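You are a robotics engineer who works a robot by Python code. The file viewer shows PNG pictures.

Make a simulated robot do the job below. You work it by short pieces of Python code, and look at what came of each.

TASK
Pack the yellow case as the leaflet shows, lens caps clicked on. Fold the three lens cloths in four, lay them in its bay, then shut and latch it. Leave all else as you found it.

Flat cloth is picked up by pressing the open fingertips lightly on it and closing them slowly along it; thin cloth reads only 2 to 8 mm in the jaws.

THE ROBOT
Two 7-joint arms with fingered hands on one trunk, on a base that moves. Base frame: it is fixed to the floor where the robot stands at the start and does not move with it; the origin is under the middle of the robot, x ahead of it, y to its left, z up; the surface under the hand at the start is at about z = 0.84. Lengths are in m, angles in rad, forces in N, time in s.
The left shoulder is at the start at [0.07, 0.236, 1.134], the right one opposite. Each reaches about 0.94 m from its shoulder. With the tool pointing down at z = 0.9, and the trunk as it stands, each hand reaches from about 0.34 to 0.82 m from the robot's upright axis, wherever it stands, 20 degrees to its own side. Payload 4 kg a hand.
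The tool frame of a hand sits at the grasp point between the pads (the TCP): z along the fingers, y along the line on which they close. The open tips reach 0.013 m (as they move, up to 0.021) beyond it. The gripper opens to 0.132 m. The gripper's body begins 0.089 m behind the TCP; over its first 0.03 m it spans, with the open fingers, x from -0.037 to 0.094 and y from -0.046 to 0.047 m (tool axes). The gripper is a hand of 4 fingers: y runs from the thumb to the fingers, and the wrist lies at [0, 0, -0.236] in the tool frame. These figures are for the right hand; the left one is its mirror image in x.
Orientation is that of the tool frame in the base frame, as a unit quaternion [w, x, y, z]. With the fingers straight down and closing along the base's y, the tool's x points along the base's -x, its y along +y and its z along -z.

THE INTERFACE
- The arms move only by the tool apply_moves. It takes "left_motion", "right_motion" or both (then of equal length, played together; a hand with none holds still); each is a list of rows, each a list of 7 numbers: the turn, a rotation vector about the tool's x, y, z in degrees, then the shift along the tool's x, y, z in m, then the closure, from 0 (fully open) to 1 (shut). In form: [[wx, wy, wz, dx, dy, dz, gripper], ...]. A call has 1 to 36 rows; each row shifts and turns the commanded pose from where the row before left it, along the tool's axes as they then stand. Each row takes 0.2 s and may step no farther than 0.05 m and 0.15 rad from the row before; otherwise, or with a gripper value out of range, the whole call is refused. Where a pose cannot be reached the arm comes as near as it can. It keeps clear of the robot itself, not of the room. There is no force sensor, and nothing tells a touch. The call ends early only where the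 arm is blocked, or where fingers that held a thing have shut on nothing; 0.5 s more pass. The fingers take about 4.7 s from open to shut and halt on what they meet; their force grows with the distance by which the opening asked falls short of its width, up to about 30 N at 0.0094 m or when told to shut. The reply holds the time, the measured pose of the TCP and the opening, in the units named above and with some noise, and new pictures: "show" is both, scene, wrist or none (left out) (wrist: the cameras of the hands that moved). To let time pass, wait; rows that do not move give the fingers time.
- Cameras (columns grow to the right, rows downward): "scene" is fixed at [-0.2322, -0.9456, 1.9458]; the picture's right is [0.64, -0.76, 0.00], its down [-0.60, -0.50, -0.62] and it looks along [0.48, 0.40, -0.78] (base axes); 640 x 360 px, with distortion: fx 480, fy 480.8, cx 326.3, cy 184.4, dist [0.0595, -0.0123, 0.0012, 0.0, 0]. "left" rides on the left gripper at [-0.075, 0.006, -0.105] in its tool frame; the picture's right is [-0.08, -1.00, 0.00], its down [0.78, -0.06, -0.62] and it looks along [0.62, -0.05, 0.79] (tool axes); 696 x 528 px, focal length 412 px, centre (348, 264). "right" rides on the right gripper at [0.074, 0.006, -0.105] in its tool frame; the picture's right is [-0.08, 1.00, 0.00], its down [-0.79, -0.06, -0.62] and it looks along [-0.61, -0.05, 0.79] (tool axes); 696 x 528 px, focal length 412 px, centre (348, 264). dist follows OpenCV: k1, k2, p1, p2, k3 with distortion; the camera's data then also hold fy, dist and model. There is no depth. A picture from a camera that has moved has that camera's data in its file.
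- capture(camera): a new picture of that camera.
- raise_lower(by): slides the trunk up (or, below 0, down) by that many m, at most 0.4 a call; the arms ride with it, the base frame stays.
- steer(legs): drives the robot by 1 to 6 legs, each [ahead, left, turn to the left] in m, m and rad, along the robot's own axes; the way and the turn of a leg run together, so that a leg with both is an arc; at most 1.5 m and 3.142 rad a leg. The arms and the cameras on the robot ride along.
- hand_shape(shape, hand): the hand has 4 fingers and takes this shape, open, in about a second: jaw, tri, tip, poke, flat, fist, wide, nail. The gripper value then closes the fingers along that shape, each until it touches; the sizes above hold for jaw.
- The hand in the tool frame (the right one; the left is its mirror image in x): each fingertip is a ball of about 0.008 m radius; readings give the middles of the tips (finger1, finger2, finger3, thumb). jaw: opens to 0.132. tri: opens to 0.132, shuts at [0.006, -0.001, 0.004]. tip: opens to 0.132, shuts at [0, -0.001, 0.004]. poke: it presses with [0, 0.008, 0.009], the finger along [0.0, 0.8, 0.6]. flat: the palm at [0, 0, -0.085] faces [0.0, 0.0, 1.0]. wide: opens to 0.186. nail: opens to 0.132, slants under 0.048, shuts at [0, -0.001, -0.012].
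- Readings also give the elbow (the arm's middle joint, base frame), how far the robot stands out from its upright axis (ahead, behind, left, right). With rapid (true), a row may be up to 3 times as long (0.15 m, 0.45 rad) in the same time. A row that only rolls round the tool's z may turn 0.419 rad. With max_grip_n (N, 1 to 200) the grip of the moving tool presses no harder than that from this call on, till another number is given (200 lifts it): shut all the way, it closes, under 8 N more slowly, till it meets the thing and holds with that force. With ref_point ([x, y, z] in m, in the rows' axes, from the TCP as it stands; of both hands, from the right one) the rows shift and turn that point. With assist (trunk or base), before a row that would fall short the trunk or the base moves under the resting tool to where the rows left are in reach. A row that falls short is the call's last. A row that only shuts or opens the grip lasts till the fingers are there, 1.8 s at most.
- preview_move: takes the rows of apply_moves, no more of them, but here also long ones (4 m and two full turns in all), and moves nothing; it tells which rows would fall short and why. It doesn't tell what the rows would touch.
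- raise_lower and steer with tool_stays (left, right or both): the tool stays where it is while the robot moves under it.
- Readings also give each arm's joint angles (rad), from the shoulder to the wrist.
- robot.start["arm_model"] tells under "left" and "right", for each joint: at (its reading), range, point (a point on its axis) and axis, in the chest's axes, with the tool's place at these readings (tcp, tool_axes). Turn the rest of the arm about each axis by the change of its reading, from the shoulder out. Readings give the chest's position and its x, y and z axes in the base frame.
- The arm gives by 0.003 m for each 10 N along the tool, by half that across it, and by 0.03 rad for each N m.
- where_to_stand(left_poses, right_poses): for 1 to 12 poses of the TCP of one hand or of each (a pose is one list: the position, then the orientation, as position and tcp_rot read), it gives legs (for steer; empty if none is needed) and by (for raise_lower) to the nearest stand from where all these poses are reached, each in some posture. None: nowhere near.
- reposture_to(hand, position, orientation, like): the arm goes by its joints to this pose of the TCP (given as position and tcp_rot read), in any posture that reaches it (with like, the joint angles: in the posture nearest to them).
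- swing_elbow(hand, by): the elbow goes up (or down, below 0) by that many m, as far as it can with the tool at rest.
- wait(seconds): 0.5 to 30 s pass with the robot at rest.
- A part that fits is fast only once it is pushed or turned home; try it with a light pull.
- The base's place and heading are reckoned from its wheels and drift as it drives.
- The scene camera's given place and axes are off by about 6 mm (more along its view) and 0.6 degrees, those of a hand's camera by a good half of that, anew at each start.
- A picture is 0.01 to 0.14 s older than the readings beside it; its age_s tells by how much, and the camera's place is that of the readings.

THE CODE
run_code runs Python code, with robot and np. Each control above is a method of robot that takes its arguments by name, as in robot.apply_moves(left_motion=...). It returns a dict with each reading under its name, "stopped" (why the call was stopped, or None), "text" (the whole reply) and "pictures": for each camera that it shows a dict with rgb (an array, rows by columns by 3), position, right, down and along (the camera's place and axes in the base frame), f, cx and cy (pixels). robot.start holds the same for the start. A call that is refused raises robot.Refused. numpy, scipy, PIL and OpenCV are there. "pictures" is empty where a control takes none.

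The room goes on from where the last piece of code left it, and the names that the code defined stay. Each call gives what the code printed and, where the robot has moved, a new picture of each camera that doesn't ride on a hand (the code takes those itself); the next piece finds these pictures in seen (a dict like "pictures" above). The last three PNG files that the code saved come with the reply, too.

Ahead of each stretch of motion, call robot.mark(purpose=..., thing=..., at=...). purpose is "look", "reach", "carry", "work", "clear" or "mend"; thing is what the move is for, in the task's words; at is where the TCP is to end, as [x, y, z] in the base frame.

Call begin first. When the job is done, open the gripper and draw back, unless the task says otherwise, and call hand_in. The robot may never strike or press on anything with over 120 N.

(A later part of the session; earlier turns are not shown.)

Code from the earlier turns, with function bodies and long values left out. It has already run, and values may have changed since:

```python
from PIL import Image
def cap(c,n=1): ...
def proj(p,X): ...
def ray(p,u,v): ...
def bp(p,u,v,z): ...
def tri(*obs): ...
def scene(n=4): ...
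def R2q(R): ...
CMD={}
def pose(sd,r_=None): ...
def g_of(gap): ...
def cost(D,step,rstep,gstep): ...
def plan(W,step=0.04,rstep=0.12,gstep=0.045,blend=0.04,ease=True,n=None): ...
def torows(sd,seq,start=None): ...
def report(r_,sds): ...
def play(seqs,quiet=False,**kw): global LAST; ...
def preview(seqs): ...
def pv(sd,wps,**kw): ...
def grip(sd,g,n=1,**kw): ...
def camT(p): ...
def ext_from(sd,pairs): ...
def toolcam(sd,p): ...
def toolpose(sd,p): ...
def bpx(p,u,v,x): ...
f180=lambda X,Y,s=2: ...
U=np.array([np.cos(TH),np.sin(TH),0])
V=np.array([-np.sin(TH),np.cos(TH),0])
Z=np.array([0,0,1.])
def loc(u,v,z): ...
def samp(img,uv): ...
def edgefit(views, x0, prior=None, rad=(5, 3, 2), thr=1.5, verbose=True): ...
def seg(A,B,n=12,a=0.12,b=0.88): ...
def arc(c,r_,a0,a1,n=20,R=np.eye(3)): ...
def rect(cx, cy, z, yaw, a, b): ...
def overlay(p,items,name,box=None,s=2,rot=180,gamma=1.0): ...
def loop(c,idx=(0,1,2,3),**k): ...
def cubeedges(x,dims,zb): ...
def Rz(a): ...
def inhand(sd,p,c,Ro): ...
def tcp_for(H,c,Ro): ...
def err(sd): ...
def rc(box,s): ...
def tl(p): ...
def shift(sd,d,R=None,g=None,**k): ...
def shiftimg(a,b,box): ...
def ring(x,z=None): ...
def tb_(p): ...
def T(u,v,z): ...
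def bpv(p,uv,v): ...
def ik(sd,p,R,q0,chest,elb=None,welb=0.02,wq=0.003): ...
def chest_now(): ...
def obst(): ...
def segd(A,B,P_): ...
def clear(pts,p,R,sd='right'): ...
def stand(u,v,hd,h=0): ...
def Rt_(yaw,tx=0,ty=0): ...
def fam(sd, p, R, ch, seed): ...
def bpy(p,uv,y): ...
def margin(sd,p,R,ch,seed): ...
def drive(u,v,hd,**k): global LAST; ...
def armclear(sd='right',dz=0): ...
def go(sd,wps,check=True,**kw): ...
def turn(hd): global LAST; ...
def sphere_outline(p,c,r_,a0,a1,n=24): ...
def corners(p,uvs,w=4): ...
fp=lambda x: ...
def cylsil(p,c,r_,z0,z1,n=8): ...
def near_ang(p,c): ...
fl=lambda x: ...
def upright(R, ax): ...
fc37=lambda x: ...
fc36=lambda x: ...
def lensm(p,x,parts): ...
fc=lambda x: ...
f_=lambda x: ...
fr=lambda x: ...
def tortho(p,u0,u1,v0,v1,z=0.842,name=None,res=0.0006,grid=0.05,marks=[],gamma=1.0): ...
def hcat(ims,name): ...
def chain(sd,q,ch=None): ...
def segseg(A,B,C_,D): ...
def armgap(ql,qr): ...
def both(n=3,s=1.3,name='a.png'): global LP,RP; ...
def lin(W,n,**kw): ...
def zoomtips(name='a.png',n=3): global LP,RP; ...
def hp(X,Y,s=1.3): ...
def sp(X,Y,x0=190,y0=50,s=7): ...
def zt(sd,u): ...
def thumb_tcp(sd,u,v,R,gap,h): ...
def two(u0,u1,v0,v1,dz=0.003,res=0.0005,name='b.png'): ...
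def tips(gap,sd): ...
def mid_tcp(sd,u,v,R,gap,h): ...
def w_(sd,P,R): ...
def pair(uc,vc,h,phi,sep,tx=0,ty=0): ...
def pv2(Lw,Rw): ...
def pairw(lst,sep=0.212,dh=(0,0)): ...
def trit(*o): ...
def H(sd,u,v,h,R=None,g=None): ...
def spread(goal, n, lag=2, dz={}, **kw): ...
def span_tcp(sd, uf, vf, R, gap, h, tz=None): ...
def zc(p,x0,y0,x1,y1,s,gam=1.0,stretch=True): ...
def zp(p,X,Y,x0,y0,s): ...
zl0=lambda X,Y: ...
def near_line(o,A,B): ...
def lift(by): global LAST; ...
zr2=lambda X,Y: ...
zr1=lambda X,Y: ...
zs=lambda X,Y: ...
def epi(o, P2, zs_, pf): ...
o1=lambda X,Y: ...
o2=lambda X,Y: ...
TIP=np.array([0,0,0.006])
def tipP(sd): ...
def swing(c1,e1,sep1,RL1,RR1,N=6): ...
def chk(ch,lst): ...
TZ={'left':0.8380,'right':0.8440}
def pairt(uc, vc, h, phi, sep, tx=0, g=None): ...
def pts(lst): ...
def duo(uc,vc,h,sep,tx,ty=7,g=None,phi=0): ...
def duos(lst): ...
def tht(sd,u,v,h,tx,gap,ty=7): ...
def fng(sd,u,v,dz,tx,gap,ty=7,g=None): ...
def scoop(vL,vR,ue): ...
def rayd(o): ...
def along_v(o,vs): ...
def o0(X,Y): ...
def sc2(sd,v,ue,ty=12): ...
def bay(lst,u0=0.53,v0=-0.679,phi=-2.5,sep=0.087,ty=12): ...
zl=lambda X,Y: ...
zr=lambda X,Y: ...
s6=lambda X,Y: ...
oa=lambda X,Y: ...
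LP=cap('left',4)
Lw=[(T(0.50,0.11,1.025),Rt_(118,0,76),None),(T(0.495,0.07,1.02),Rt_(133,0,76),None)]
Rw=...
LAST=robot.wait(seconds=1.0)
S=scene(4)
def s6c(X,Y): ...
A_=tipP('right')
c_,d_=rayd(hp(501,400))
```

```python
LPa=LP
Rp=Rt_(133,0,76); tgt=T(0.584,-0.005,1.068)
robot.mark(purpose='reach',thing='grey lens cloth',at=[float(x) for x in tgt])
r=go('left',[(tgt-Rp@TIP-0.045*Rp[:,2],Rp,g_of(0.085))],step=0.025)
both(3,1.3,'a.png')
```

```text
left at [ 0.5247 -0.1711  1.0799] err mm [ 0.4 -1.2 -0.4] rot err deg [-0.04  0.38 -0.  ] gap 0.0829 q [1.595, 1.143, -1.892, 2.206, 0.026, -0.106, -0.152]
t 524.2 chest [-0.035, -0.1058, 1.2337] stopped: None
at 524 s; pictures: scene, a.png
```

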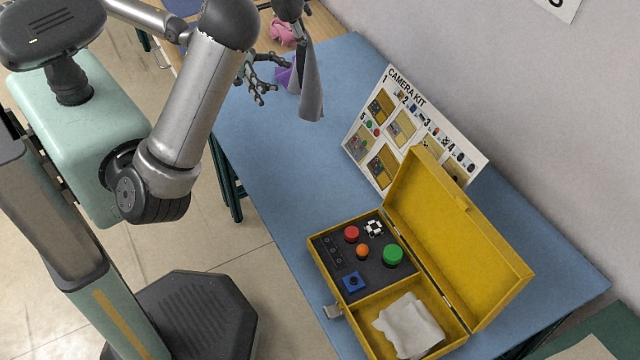

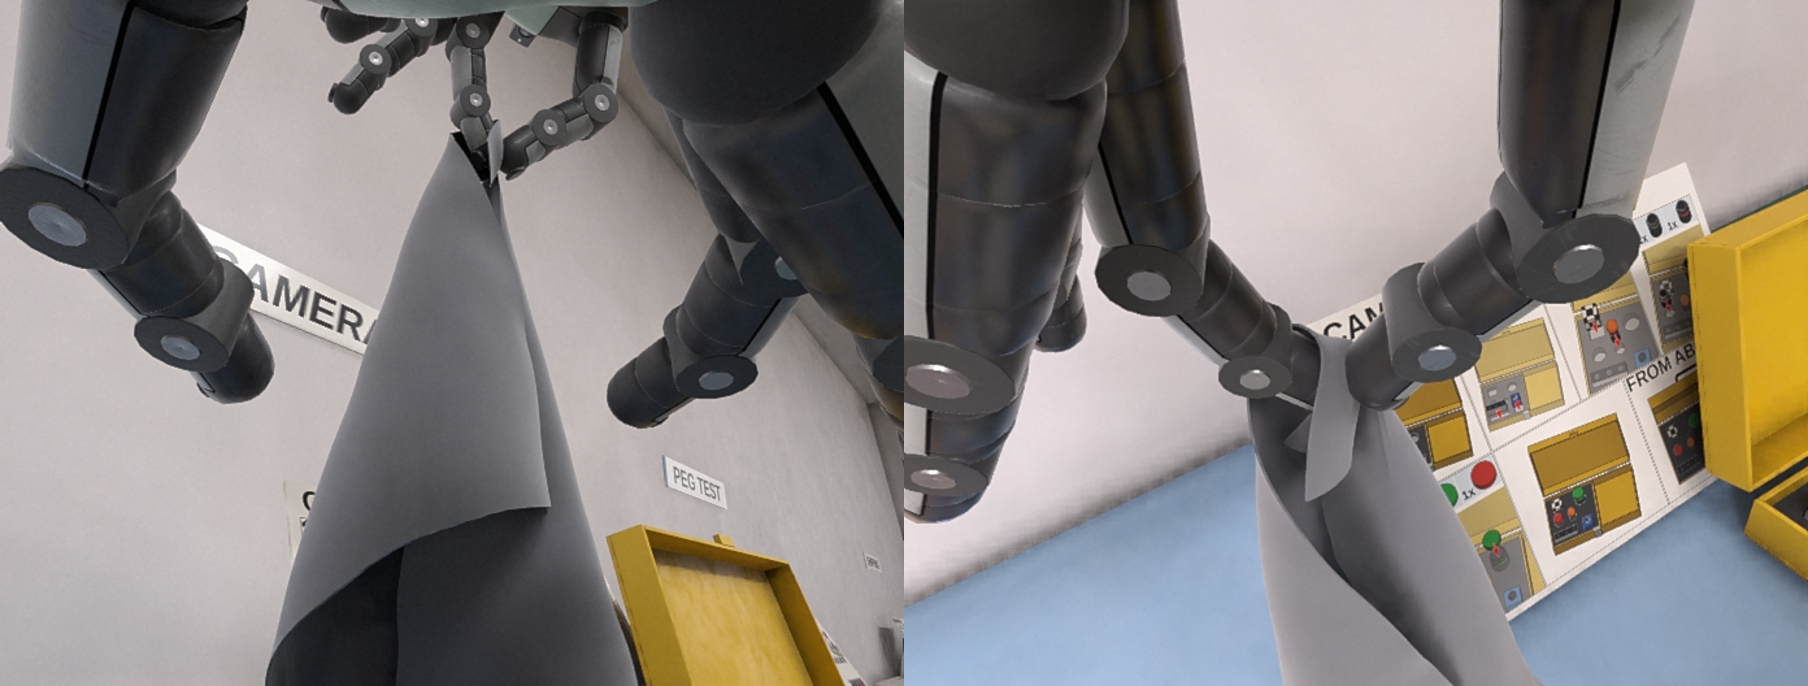

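```python
oa=lambda X,Y:(LPa,)+tuple(f180(X,Y,1.3))
print('B',trit(oa(501,401),hp(550,507)))
ca=[(501,401),(490,392),(470,387),(450,388),(430,392),(400,402),(380,413),(360,426),(340,448),(322,472),(312,500),(307,540)]
cb=np.array([(550,507),(520,508),(490,513),(460,524),(430,536),(400,548),(370,566),(340,588),(310,612),(285,638),(270,662),(267,685)],float)
tt=np.linspace(0,len(cb)-1,200); cbi=np.stack([np.interp(tt,np.arange(len(cb)),cb[:,k]) for k in (0,1)],1)
for a in ca:
    rs=[tri(oa(*a),hp(*b)) for b in cbi]; k=int(np.argmin([np.mean(x[1]) for x in rs])); print(a,np.round(cbi[k]),np.round(tb_(rs[k][0]),3),np.round(np.mean(rs[k][1]),4))
print(tb_(LPa['position']),tb_(LP['position']))
```

```text
B (array([ 0.576 , -0.046 ,  1.0589]), array([0.0007, 0.0007]))
(501, 401) [545. 507.] [ 0.579 -0.048  1.06 ] 0.0001
(490, 392) [535. 507.] [ 0.567 -0.026  1.056] 0.0
(470, 387) [507. 510.] [ 0.565 -0.01   1.053] 0.0001
(450, 388) [477. 518.] [0.566 0.001 1.049] 0.0001
(430, 392) [446. 530.] [0.569 0.011 1.045] 0.0001
(400, 402) [397. 550.] [0.576 0.02  1.039] 0.0
(380, 413) [364. 570.] [0.581 0.025 1.034] 0.0
(360, 426) [331. 595.] [0.586 0.031 1.028] 0.0
(340, 448) [300. 622.] [0.6   0.029 1.02 ] 0.0
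(322, 472) [270. 663.] [0.607 0.032 1.011] 0.0
(312, 500) [270. 662.] [0.649 0.008 1.005] 0.0005
(307, 540) [279. 648.] [ 0.77  -0.067  0.993] 0.0
[0.4094 0.1542 0.9721] [0.465  0.1142 1.0319]
at 524 s; pictures: none, as the robot has not moved
```

```python
tgt=T(0.591,-0.001,1.066)
robot.mark(purpose='reach',thing='grey lens cloth',at=[float(x) for x in tgt])
r=go('left',[(tgt-Rp@TIP,Rp,g_of(0.075))],step=0.015,quiet=True)
r=grip('left',1.0,1,max_grip_n=10,quiet=True); r=grip('left',1.0,2,max_grip_n=10)
both(3,1.3,'a.png')
```

```text
left at [ 0.5494 -0.2095  1.0664] err mm [ 0.9 -0.3 -1.1] rot err deg [ 0.   -0.07 -0.21] gap 0.0 q [1.557, 0.998, -1.869, 2.089, 0.04, -0.133, -0.131]
t 530.8 chest [-0.0348, -0.106, 1.2337] stopped: None
at 531 s; pictures: scene, a.png
```

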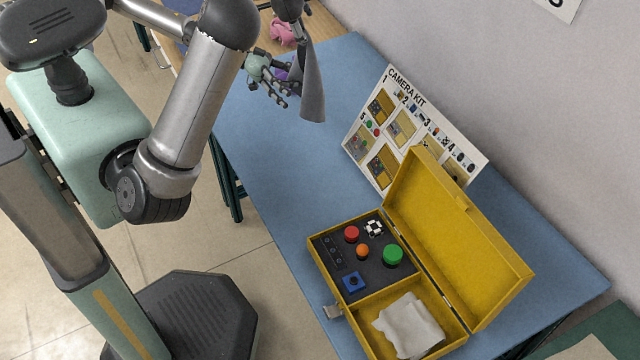

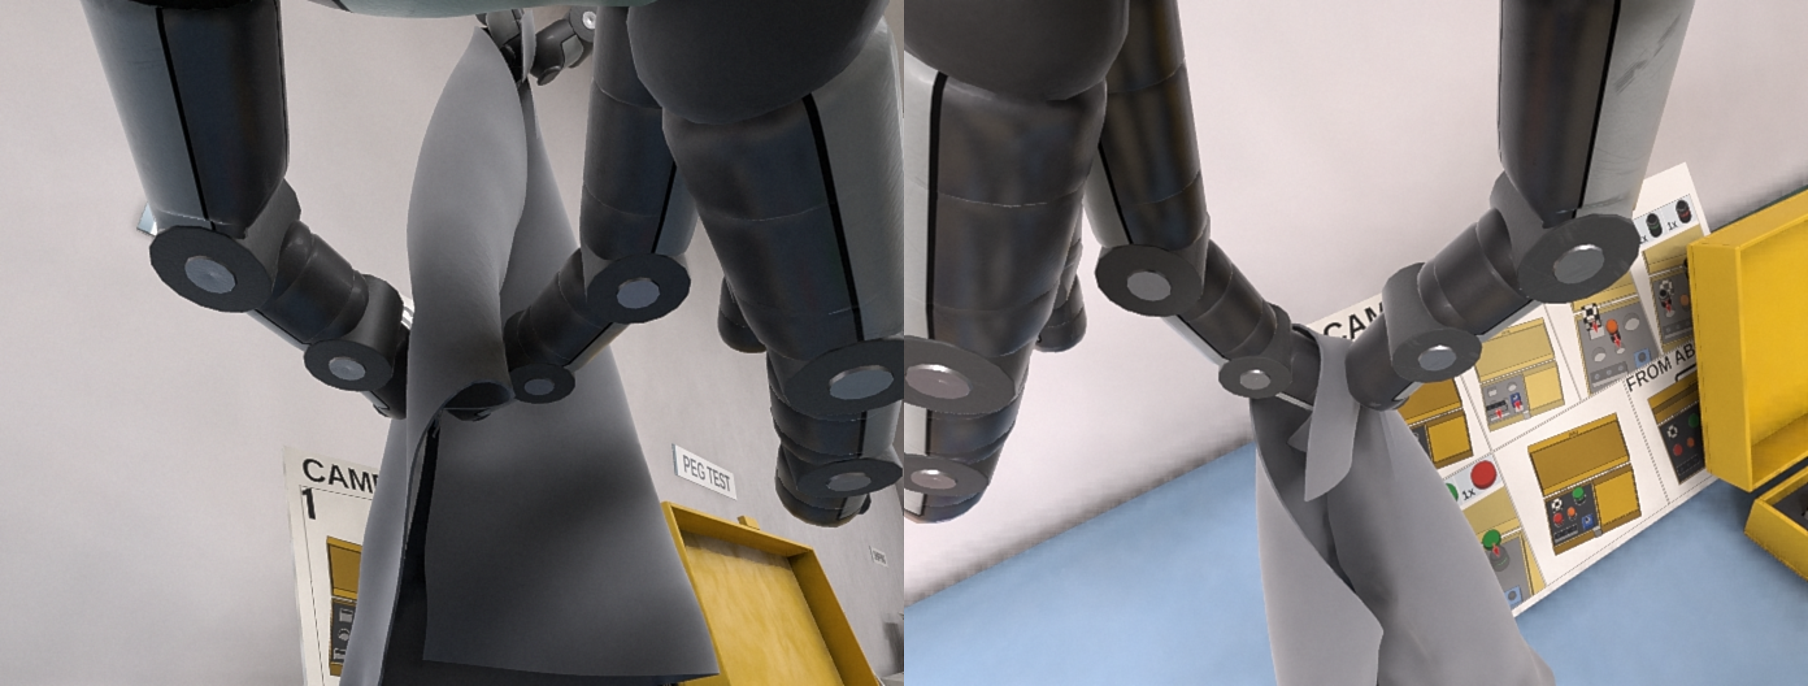

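```python
qL=np.array([1.688, 0.34, -2.222, 2.225, -0.894, -1.042, 0.129]); qR=qL.copy()
qL2=np.array([1.8,0.3,-2.0,1.6,-1.0,0.2,1.2]); qR2=np.array([1.8,0.2,-2.0,1.3,-1.0,0.2,-1.7])
fold=[(0.44,-0.02,.255,90,0.21,0),(0.44,-0.11,.165,90,0.21,0),(0.44,-0.25,.085,90,0.21,0),(0.44,-0.165,.092,90,0.21,-10),(0.44,-0.097,.016,90,0.21,-18),(0.44,-0.05,.016,90,0.21,-18)]
for su,sv,hd in [(-0.14,-0.12,0),(-0.10,-0.12,0),(-0.10,-0.16,0),(-0.10,-0.12,8),(-0.07,-0.12,8),(0,-0.108,8.8)]:
    ch=stand(su,sv,hd,0.10); out=[]
    for it in fold:
        L,R_=pairt(*it); out.append('%.2f/%.2f'%(margin('left',L[0],L[1],ch,qL2)[0],margin('right',R_[0],R_[1],ch,qR2)[0]))
    o2=[]
    for vl,vr,dz,u in [(-0.075,-0.16,-0.047,0.305),(-0.075,-0.16,0,0.343),(-0.01,-0.22,-0.047,0.305)]:
        L=fng('left',u,vl,dz,46,0.08,12 if vl<-0.05 else 0); R_=fng('right',u,vr,dz,46,0.08,12 if vl<-0.05 else 0)
        o2.append('%.2f/%.2f'%(margin('left',L[0],L[1],ch,qL)[0],margin('right',R_[0],R_[1],ch,qR)[0]))
    print(su,sv,hd,out,o2)
```

```text
-0.14 -0.12 0 ['0.40/-0.42', '0.41/-0.09', '0.17/0.29', '0.40/-0.20', '0.55/-0.91', '0.56/-1.11'] ['0.31/0.31', '0.31/0.31', '0.13/0.13']
-0.1 -0.12 0 ['0.40/-0.16', '0.40/0.21', '0.19/0.34', '0.41/0.19', '0.40/-0.53', '0.42/-0.78'] ['0.24/0.07', '0.22/0.21', '-0.03/-0.02']
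-0.1 -0.16 0 ['0.39/-0.28', '0.42/0.07', '0.30/0.34', '0.40/0.05', '0.40/-0.74', '0.40/-1.02'] ['0.17/0.06', '0.16/0.27', '-0.05/-0.00']
-0.1 -0.12 8 ['0.40/0.03', '0.40/0.30', '0.03/0.32', '0.41/0.24', '0.55/-0.11', '0.56/-0.44'] ['0.32/0.15', '0.31/0.12', '0.08/-0.11']
-0.07 -0.12 8 ['0.43/0.20', '0.42/0.34', '0.04/0.33', '0.41/0.27', '0.48/0.14', '0.42/-0.13'] ['0.26/0.10', '0.24/0.01', '-0.05/-0.20']
0 -0.108 8.8 ['0.28/0.38', '0.40/0.39', '0.00/0.33', '0.40/0.31', '0.34/0.25', '0.27/0.17'] ['0.16/-0.01', '-0.13/-0.09', '0.10/-0.04']
at 531 s; pictures: none, as the robot has not moved
```

```python
robot.mark(purpose='work',thing='grey lens cloth',at=[float(x) for x in T(0.52,-0.03,1.12)])
Lw=[(T(0.565,0.035,1.075),Rt_(122,3,58),None),(T(0.53,0.055,1.075),Rt_(108,10,38),None),(T(0.495,0.066,1.07),Rt_(99,15,22),None)]
Rw=[(T(0.575,-0.065,1.22),Rt_(20,0,-16),None),(T(0.55,-0.10,1.18),Rt_(65,10,-8),None),(T(0.525,-0.122,1.15),Rt_(99,15,0),None)]
r=go(None,(Lw,Rw),step=0.03,rstep=0.14)
both(3,1.3,'a.png')
S=scene(4); Image.fromarray(S['rgb']).crop((190,20,370,200)).resize((1080,1080),Image.BICUBIC).save('b.png')
```

```text
left at [ 0.4861 -0.1183  1.0691] err mm [ 0.7 -0.8 -0.9] rot err deg [ 0.14 -0.05 -0.24] gap 0.0 q [2.196, 0.798, -1.962, 2.129, -0.956, 0.216, -0.143]
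right at [ 0.4446 -0.3049  1.1499] err mm [-0.8 -1.3 -0.1] rot err deg [-0.1   0.21  0.06] gap 0.0 q [2.56, 0.353, -2.124, 1.944, -1.075, 0.531, -0.04]
t 534.8 chest [-0.0351, -0.1066, 1.233] stopped: None
at 536 s; pictures: scene, a.png, b.png
```

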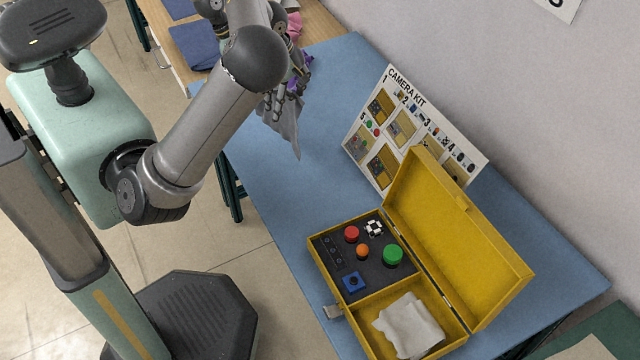

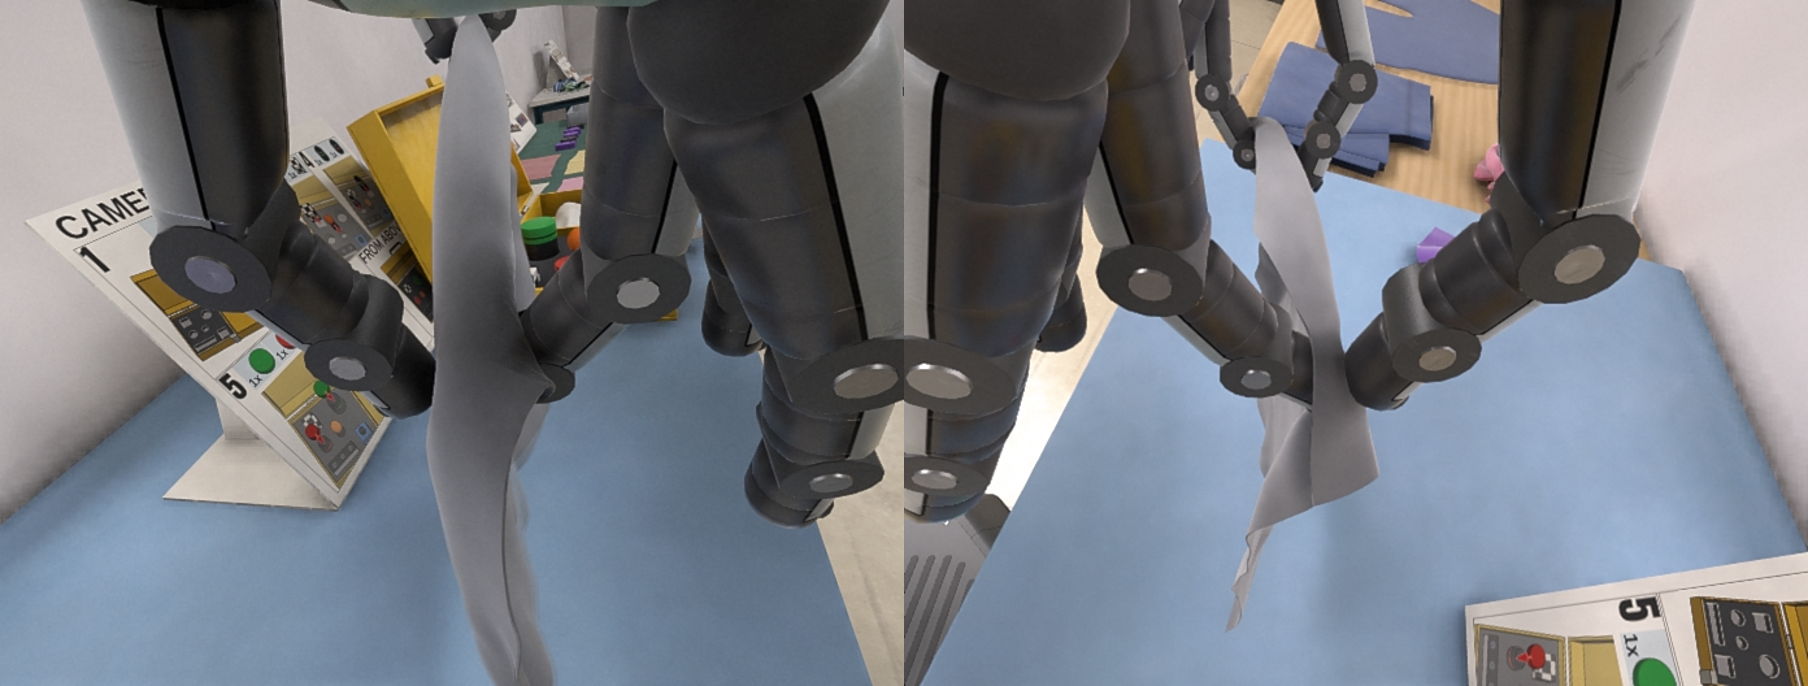

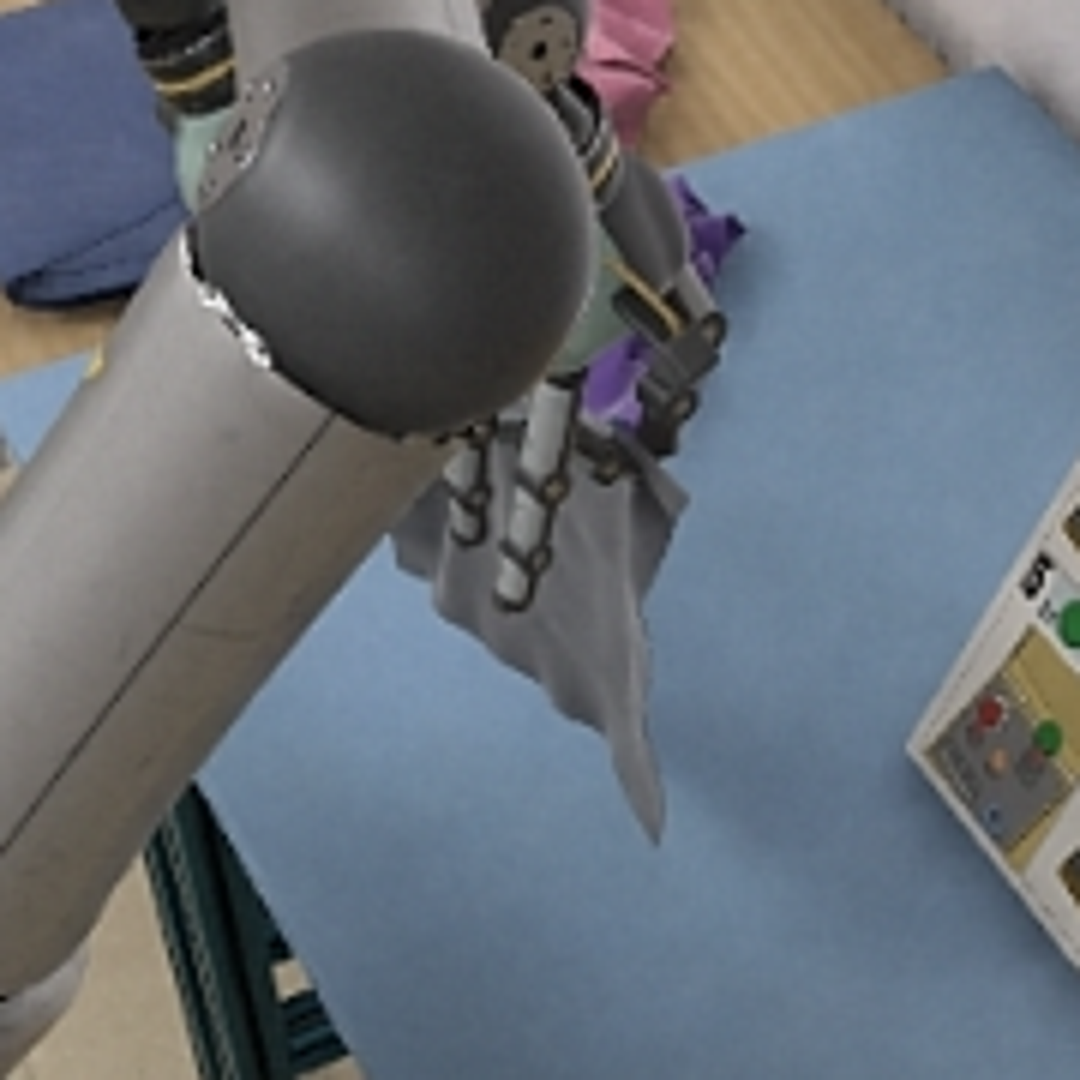

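```python
LP=cap('left',4);RP=cap('right',4)
print('D',trit(hp(1227,631),s6c(657,845)))
A_=tipP('right'); B_=tipP('left'); print(tb_(A_),tb_(B_))
n=np.cross(B_-A_,Z); n/=np.linalg.norm(n)
def onplane(o,off=0):
    d=ray(o[0],o[1],o[2]); c=np.array(o[0]['position']); t=((A_-c)@n+off)/(d@n); return np.round(tb_(c+t*d),3)
for X,Y in [(657,845),(605,735),(540,685),(437,608),(397,565),(392,530),(688,498)]: print((X,Y),onplane(s6c(X,Y)))
hcat([zc(LP,250,0,500,528,2.2,0.8),zc(RP,200,60,420,528,2.48,0.8)],'a.png')
```

```text
D (array([ 0.5172, -0.1419,  0.9162]), array([0.0033, 0.0033]))
[ 0.5265 -0.1218  1.1442] [0.4968 0.064  1.0646]
(657, 845) [ 0.528 -0.128  0.896]
(605, 735) [ 0.521 -0.088  0.94 ]
(540, 685) [ 0.512 -0.033  0.929]
(437, 608) [0.498 0.059 0.909]
(397, 565) [0.492 0.095 0.911]
(392, 530) [0.492 0.096 0.935]
(688, 498) [ 0.532 -0.158  1.141]
at 536 s; pictures: a.png
```

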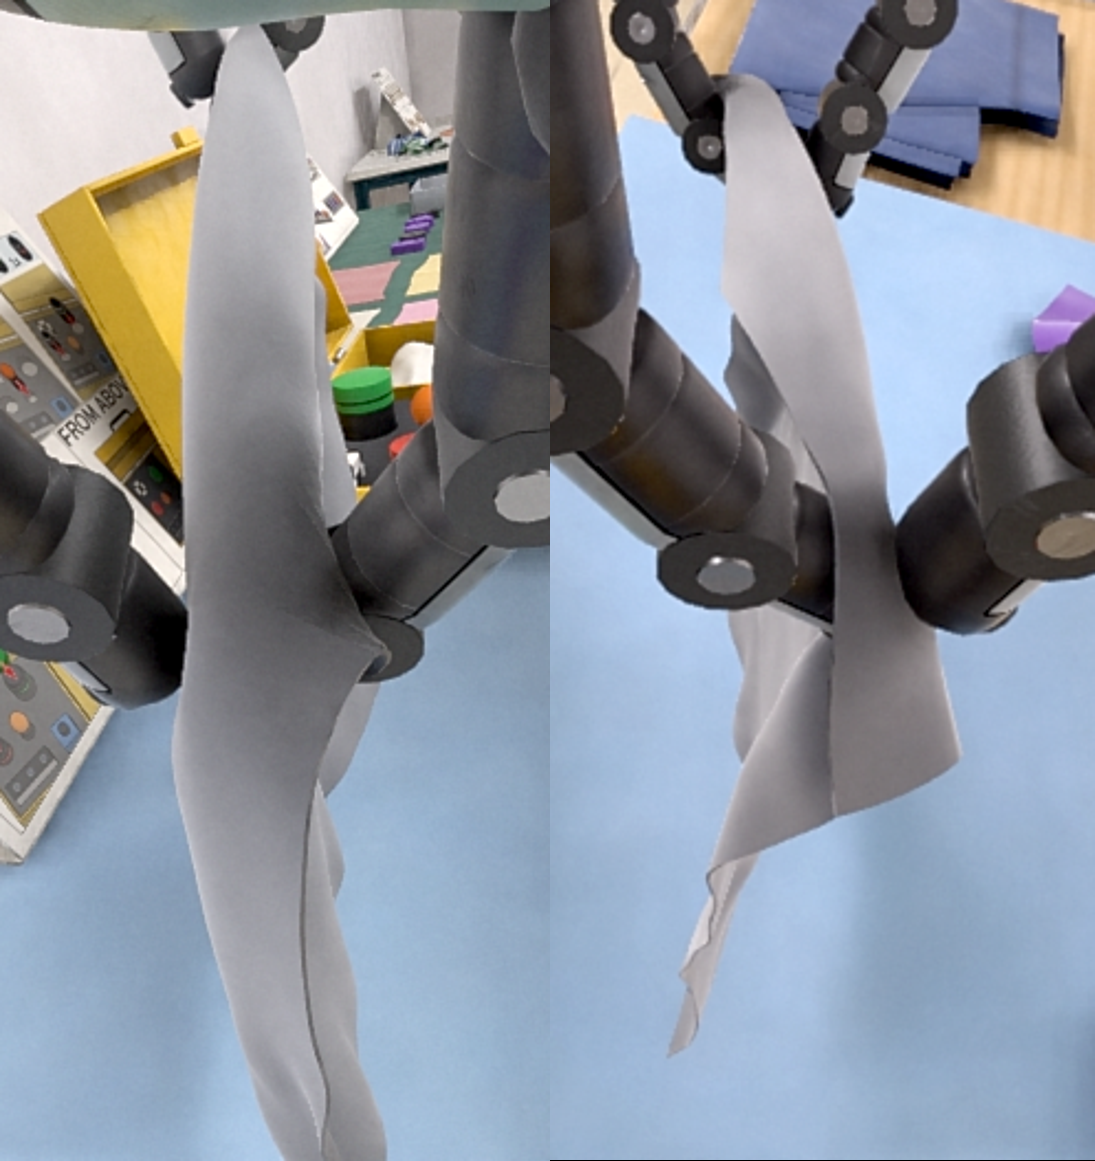

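```python
robot.mark(purpose='carry',thing='grey lens cloth',at=[float(x) for x in T(0.52,-0.12,0.88)])
r=drive(-0.165,-0.115,0)
def wpl(sd,v,d,al,tx,ty):
    a=np.radians(al); R=Rt_(90,tx,ty); return (T(0.352+d*np.cos(a),v,TZ[sd]+d*np.sin(a)+0.004)-R@TIP,R,None)
Lw=[(T(0.325,-0.024,1.04),Rt_(90,25,15),None),wpl('left',-0.026,0.085,104,30,12),wpl('left',-0.026,0.085,55,22,10),wpl('left',-0.026,0.10,22,12,8)]
Rw=[(T(0.322,-0.21,1.125),Rt_(90,25,-5),None),wpl('right',-0.212,0.165,99,30,-8),wpl('right',-0.212,0.165,52,24,-8),wpl('right',-0.212,0.18,18,18,-8)]
r=go(None,(Lw,Rw),step=0.02)
both(3,1.3,'a.png')
S=scene(4); tortho(S,0.25,0.62,-0.33,0.10,0.843,'c.png',0.0005)
```

```text
leg [-0.1662  0.0102] -0.15700980142279788 now [-0.1631 -0.1107  0.    ] -0.3432130969189522 None
left [ 0.3526 -0.0163  1.0694] [2.194, 0.799, -1.962, 2.128, -0.956, 0.216, -0.145]
right [ 0.351  -0.2079  1.1502] [2.56, 0.353, -2.126, 1.944, -1.075, 0.531, -0.04]
left at [ 0.4052 -0.1837  0.8854] err mm [0.8 0.1 0.1] rot err deg [ 0.11  0.13 -0.19] gap 0.0 q [1.84, 0.421, -2.114, 1.653, -0.916, 0.052, -0.323]
right at [ 0.4098 -0.3877  0.9095] err mm [ 0.7 -0.8  0.2] rot err deg [-0.08  0.17 -0.05] gap 0.0 q [1.881, 0.319, -2.203, 1.433, -0.815, 0.129, -0.4]
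t 544.7 chest [-0.1885, -0.0504, 1.2324] stopped: None
at 545 s; pictures: scene, a.png, c.png
```

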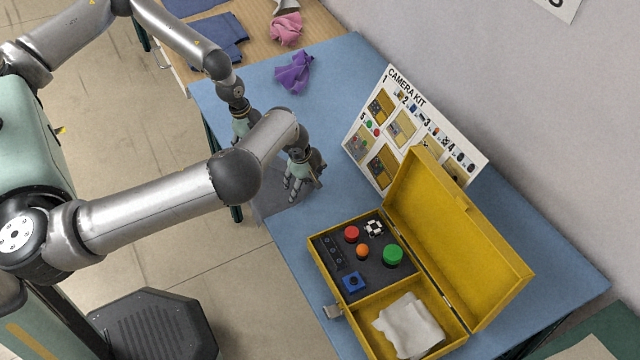

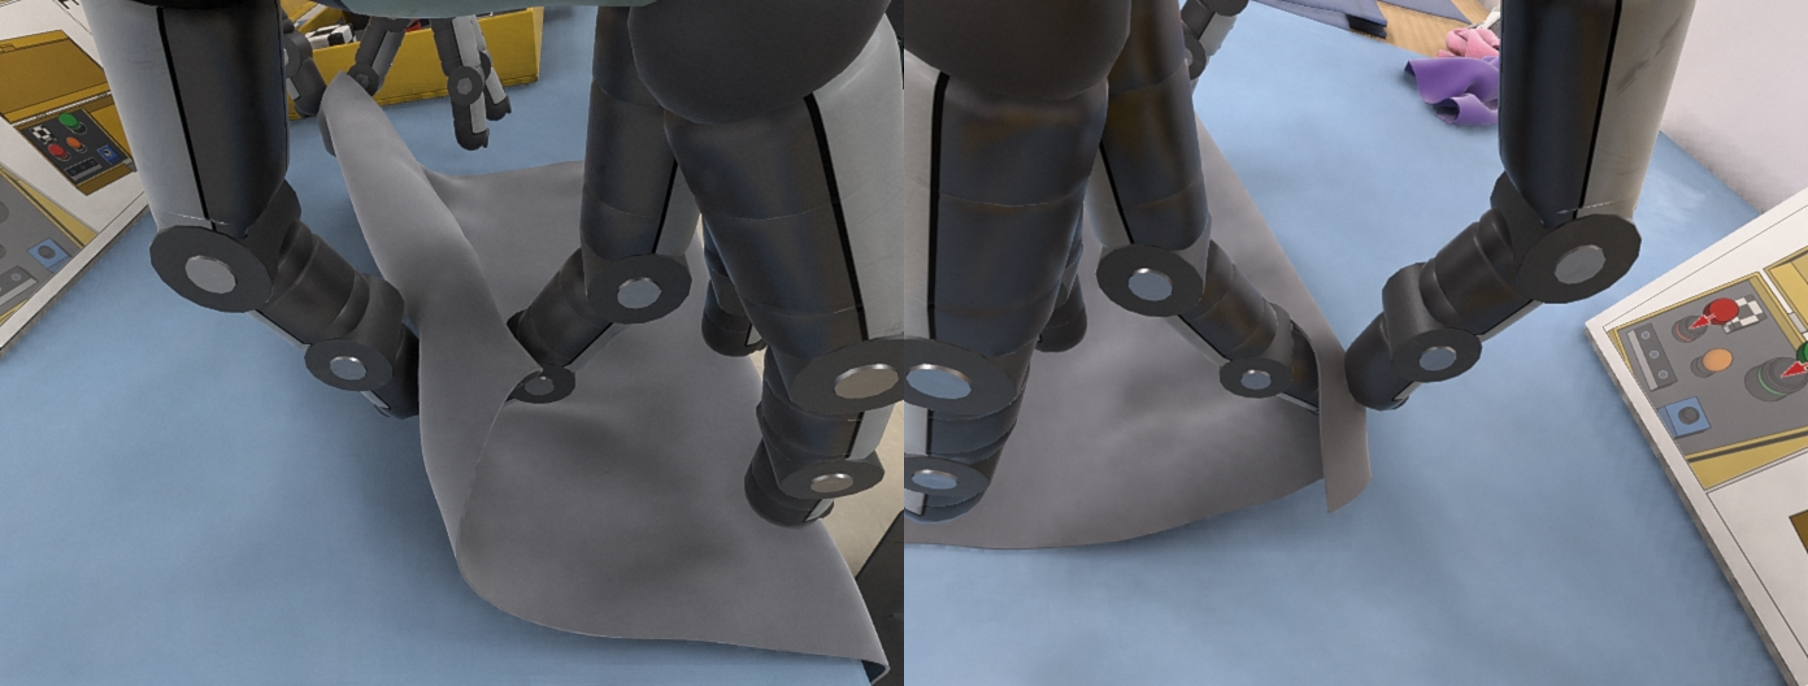

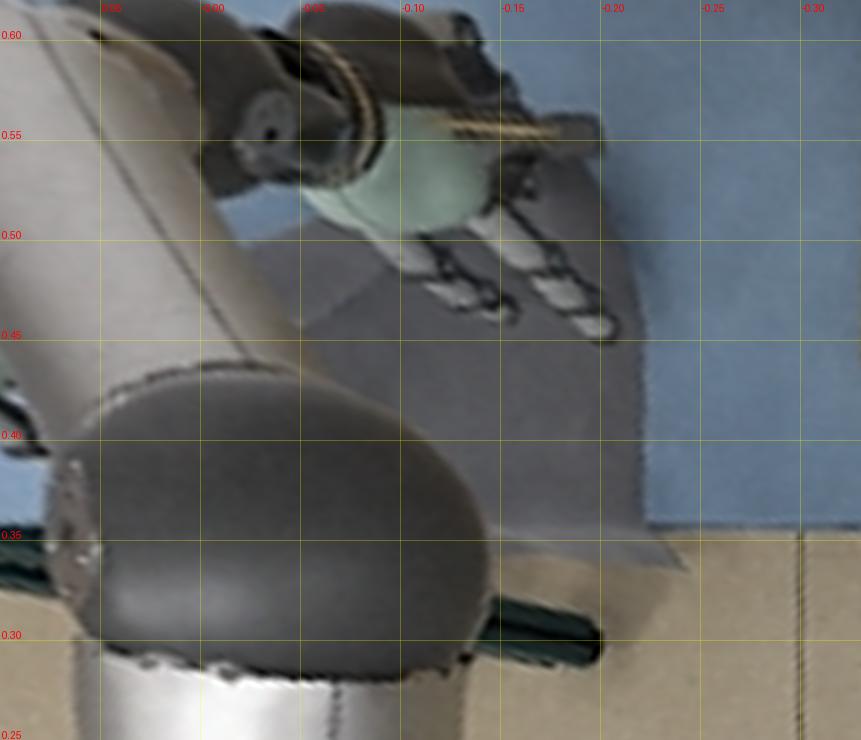

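```python
robot.mark(purpose='clear',thing='grey lens cloth',at=[float(x) for x in T(0.56,-0.12,0.92)])
Lw=[wpl('left',-0.026,0.108,9,6,6)]; Rw=[wpl('right',-0.212,0.187,6,10,-6)]
r=go(None,(Lw,Rw),step=0.012,quiet=True)
g3=float(g_of(0.02))
r=lin({'left':(None,None,g3),'right':(None,None,g3)},4,quiet=True)
pL,RL_=CMD['left']; pR,RR_=CMD['right']
Lw=[(pL+0.035*U+0.012*V+0.004*Z,RL_,None),(pL+0.05*U+0.025*V+0.05*Z,RL_,g_of(0.03))]
Rw=[(pR+0.025*U+0.002*Z,Rt_(90,12,-6),None),(pR+0.03*U+0.05*Z,Rt_(90,16,-6),g_of(0.03))]
r=go(None,(Lw,Rw),step=0.015,quiet=True)
robot.mark(purpose='reach',thing='grey lens cloth',at=[float(x) for x in T(0.31,-0.11,0.85)])
Lw=[(T(0.40,0.0,0.94),Rt_(90,28,8),g_of(0.05)),fng('left',0.295,0.0,0.02,42,0.07,8),fng('left',0.295,-0.005,-0.03,45,0.08,8)]
Rw=[(T(0.42,-0.21,0.945),Rt_(90,28,-8),g_of(0.05)),fng('right',0.295,-0.205,0.02,42,0.07,8),fng('right',0.295,-0.205,-0.03,45,0.08,8)]
r=go(None,(Lw,Rw),step=0.03)
both(3,1.3,'a.png')
S=scene(4); tortho(S,0.25,0.62,-0.33,0.10,0.843,'c.png',0.0005)
```

```text
left at [ 0.3033 -0.1186  0.8453] err mm [ 0.6  0.8 -0. ] rot err deg [-0.19  0.08  0.13] gap 0.0783 q [1.634, 0.572, -2.257, 2.293, -0.759, -1.148, -0.164]
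right at [ 0.2298 -0.3119  0.8513] err mm [ 1.6 -0.2 -0. ] rot err deg [-0.02 -0.08 -0.2 ] gap 0.0798 q [1.676, 0.396, -2.248, 2.262, -0.976, -1.108, 0.145]
t 554.8 chest [-0.1894, -0.05, 1.2319] stopped: None
at 555 s; pictures: scene, a.png, c.png
```

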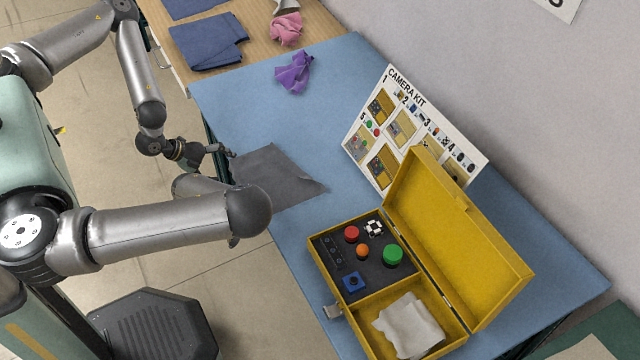

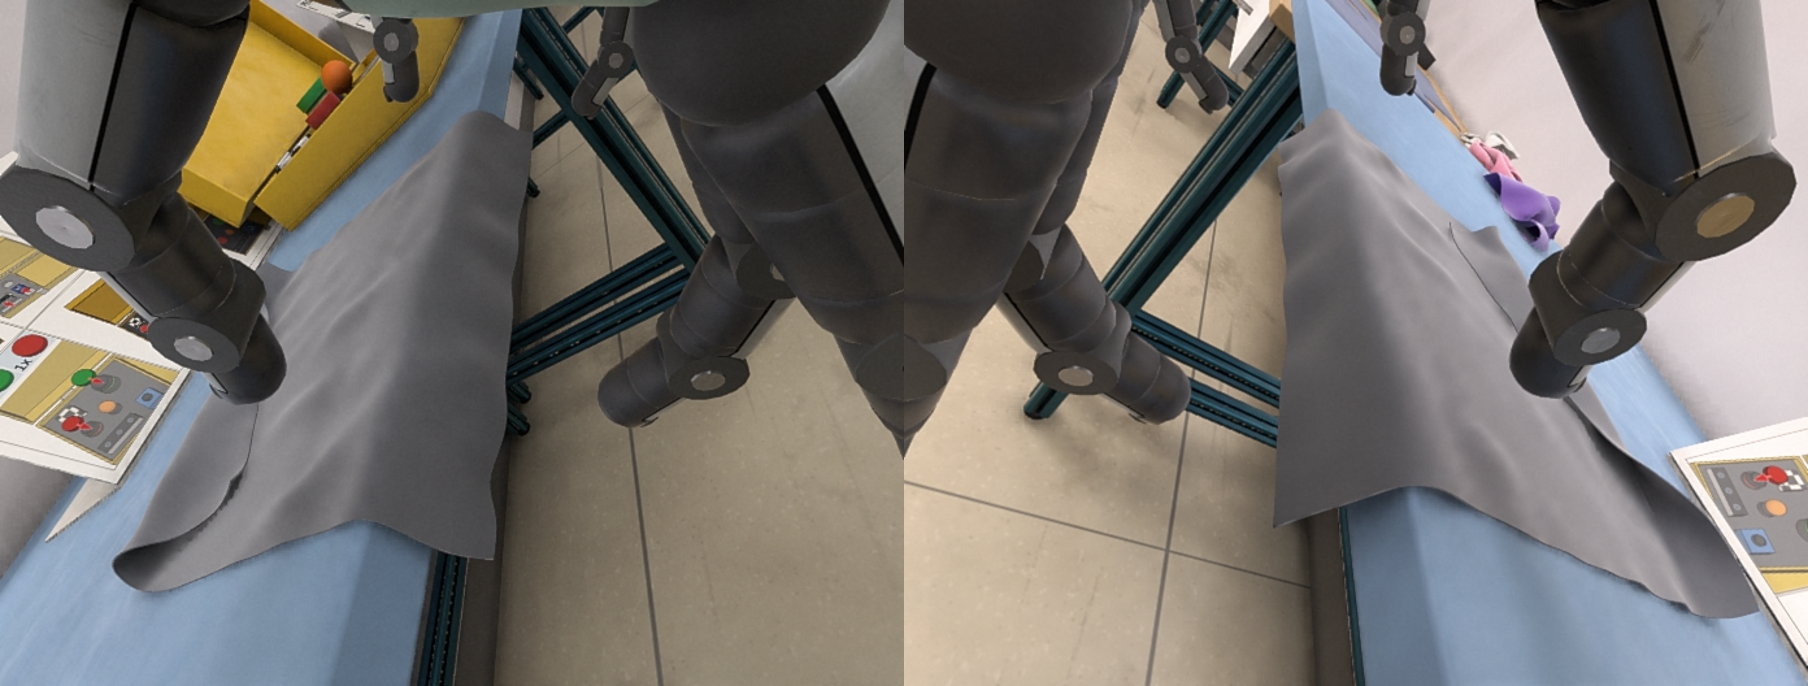

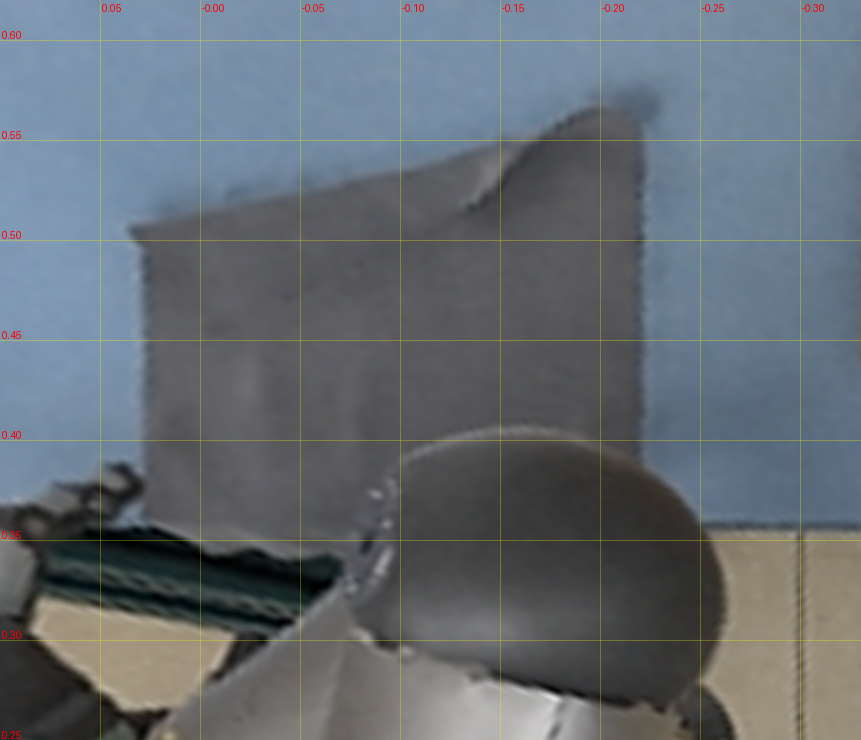

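```python
print('C',trit(hp(494,560),hp(1281,142)))
print('D',trit(hp(1274,527),hp(532,133)))
print(along_v(hp(494,560),[0.03,0.025,0.02,0.015]))
print(along_v(hp(1274,527),[-0.23,-0.225,-0.22,-0.215]))
print('side L',[np.round(tb_(bp(*hp(X,Y),0.841)),4) for X,Y in [(360,520),(300,542),(220,571)]],'R',[np.round(tb_(bp(*hp(X,Y),0.847)),4) for X,Y in [(1420,487),(1500,518),(1600,568)]])
print('edge L',[np.round(tb_(bp(*hp(X,Y),0.838)),4) for X,Y in [(352,570),(333,660)]],'R',[np.round(tb_(bp(*hp(X,Y),0.844)),4) for X,Y in [(1413,540),(1432,660)]])
print('under L',[np.round(tb_(bp(*hp(X,Y),0.810)),4) for X,Y in [(430,570),(415,660)]],'R',[np.round(tb_(bp(*hp(X,Y),0.816)),4) for X,Y in [(1349,540),(1361,660)]])
print(LAST['left_fingertips'])
```

```text
C (array([0.3472, 0.0251, 0.8041]), array([0.0016, 0.0016]))
D (array([ 0.3378, -0.2261,  0.8052]), array([0.0002, 0.0002]))
[[0.338, 0.03, 0.811], [0.346, 0.025, 0.803], [0.354, 0.02, 0.795], [0.362, 0.015, 0.786]]
[[0.333, -0.23, 0.811], [0.339, -0.225, 0.803], [0.345, -0.22, 0.796], [0.351, -0.215, 0.788]]
side L [array([0.3543, 0.0291, 0.841 ]), array([0.3799, 0.0283, 0.841 ]), array([0.4253, 0.0269, 0.841 ])] R [array([ 0.3473, -0.2324,  0.847 ]), array([ 0.3813, -0.231 ,  0.847 ]), array([ 0.4382, -0.2331,  0.847 ])]
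edge L [array([0.3569, 0.0391, 0.838 ]), array([0.3553, 0.0575, 0.838 ])] R [array([ 0.3444, -0.2447,  0.844 ]), array([ 0.3425, -0.2681,  0.844 ])]
under L [array([0.3627, 0.0271, 0.81  ]), array([0.3631, 0.0489, 0.81  ])] R [array([ 0.3542, -0.2304,  0.816 ]), array([ 0.3534, -0.2594,  0.816 ])]
[[-0.0229, 0.1022, -0.0124], [0.0001, 0.0478, 0.0046], [0.0232, 0.1019, -0.0124], [-0.0002, -0.0486, 0.004]]
at 555 s; pictures: none, as the robot has not moved
```

```python
robot.mark(purpose='reach',thing='grey lens cloth',at=[float(x) for x in T(0.34,-0.10,0.85)])
def sc3(sd,v,ue,ty=8):
    return [fng(sd,ue+du,v,dz,tx,g,ty) for du,dz,tx,g in [(-0.045,-0.053,49,0.085),(0.004,-0.053,51,0.085),(0.003,-0.041,51,0.08),(-0.013,-0.029,50,0.065),(-0.019,-0.012,47,0.045),(-0.019,0.0,44,0.026)]]
r=go(None,(sc3('left',0.007,0.358),sc3('right',-0.209,0.349)),step=0.010)
LP=cap('left',3);RP=cap('right',3)
a=zc(LP,230,140,530,460,3,0.7); b=zc(RP,166,140,466,460,3,0.7); hcat([a,b],'a.png')
```

```text
left at [ 0.3305 -0.1188  0.8568] err mm [ 0.4 -0.1  0.7] rot err deg [ 0.26 -0.23 -0.01] gap 0.0293 q [1.504, 0.742, -2.035, 2.258, -0.77, -1.084, -0.403]
right at [ 0.244  -0.3198  0.8626] err mm [1.7 0.2 0.5] rot err deg [0.18 0.02 0.3 ] gap 0.0258 q [1.606, 0.525, -2.101, 2.244, -0.983, -1.065, -0.028]
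t 559.1 chest [-0.1894, -0.0501, 1.2319] stopped: None
at 560 s; pictures: scene, a.png
```

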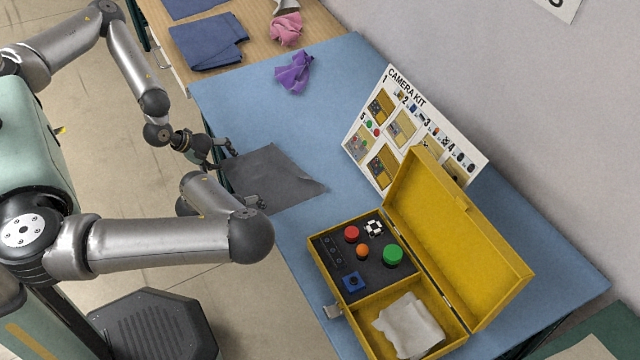

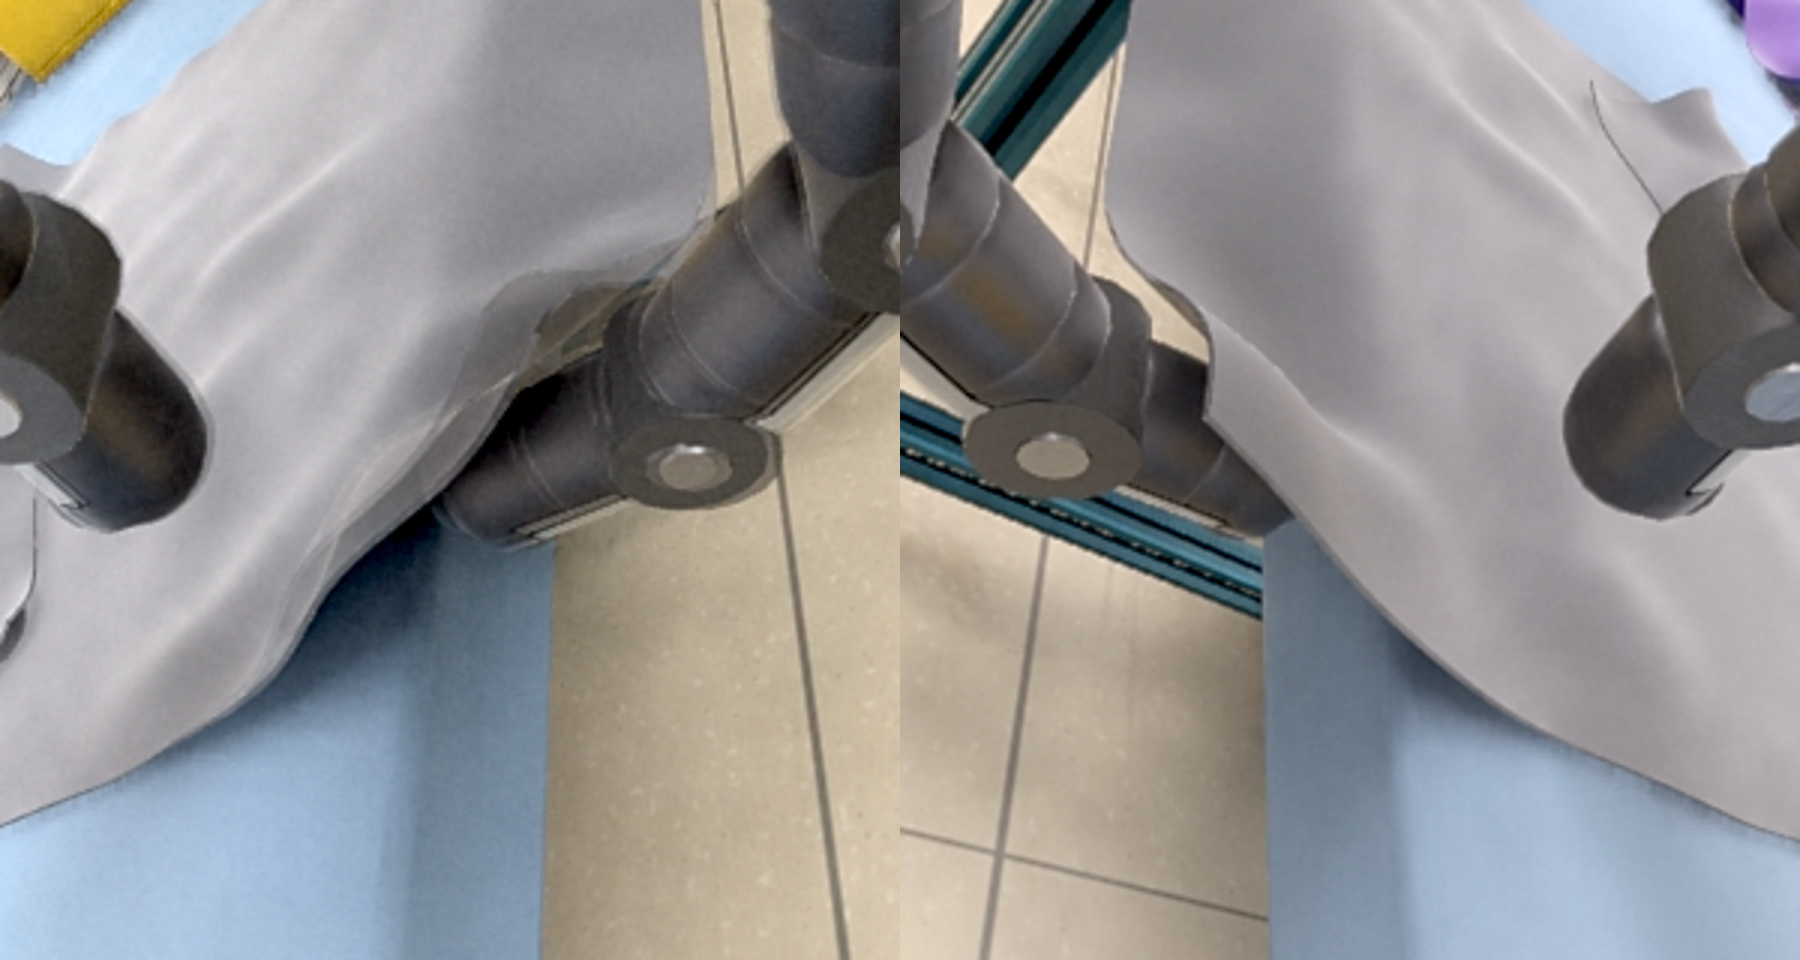

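```python
LP=cap('left',3)
zc(LP,280,180,520,420,5,0.7).save('a.png')
p,R=pose('left'); print(tb_(p), LAST['left_finger_gap'])
```

```text
[0.3511 0.0088 0.8568] 0.0293
at 560 s; pictures: a.png
```

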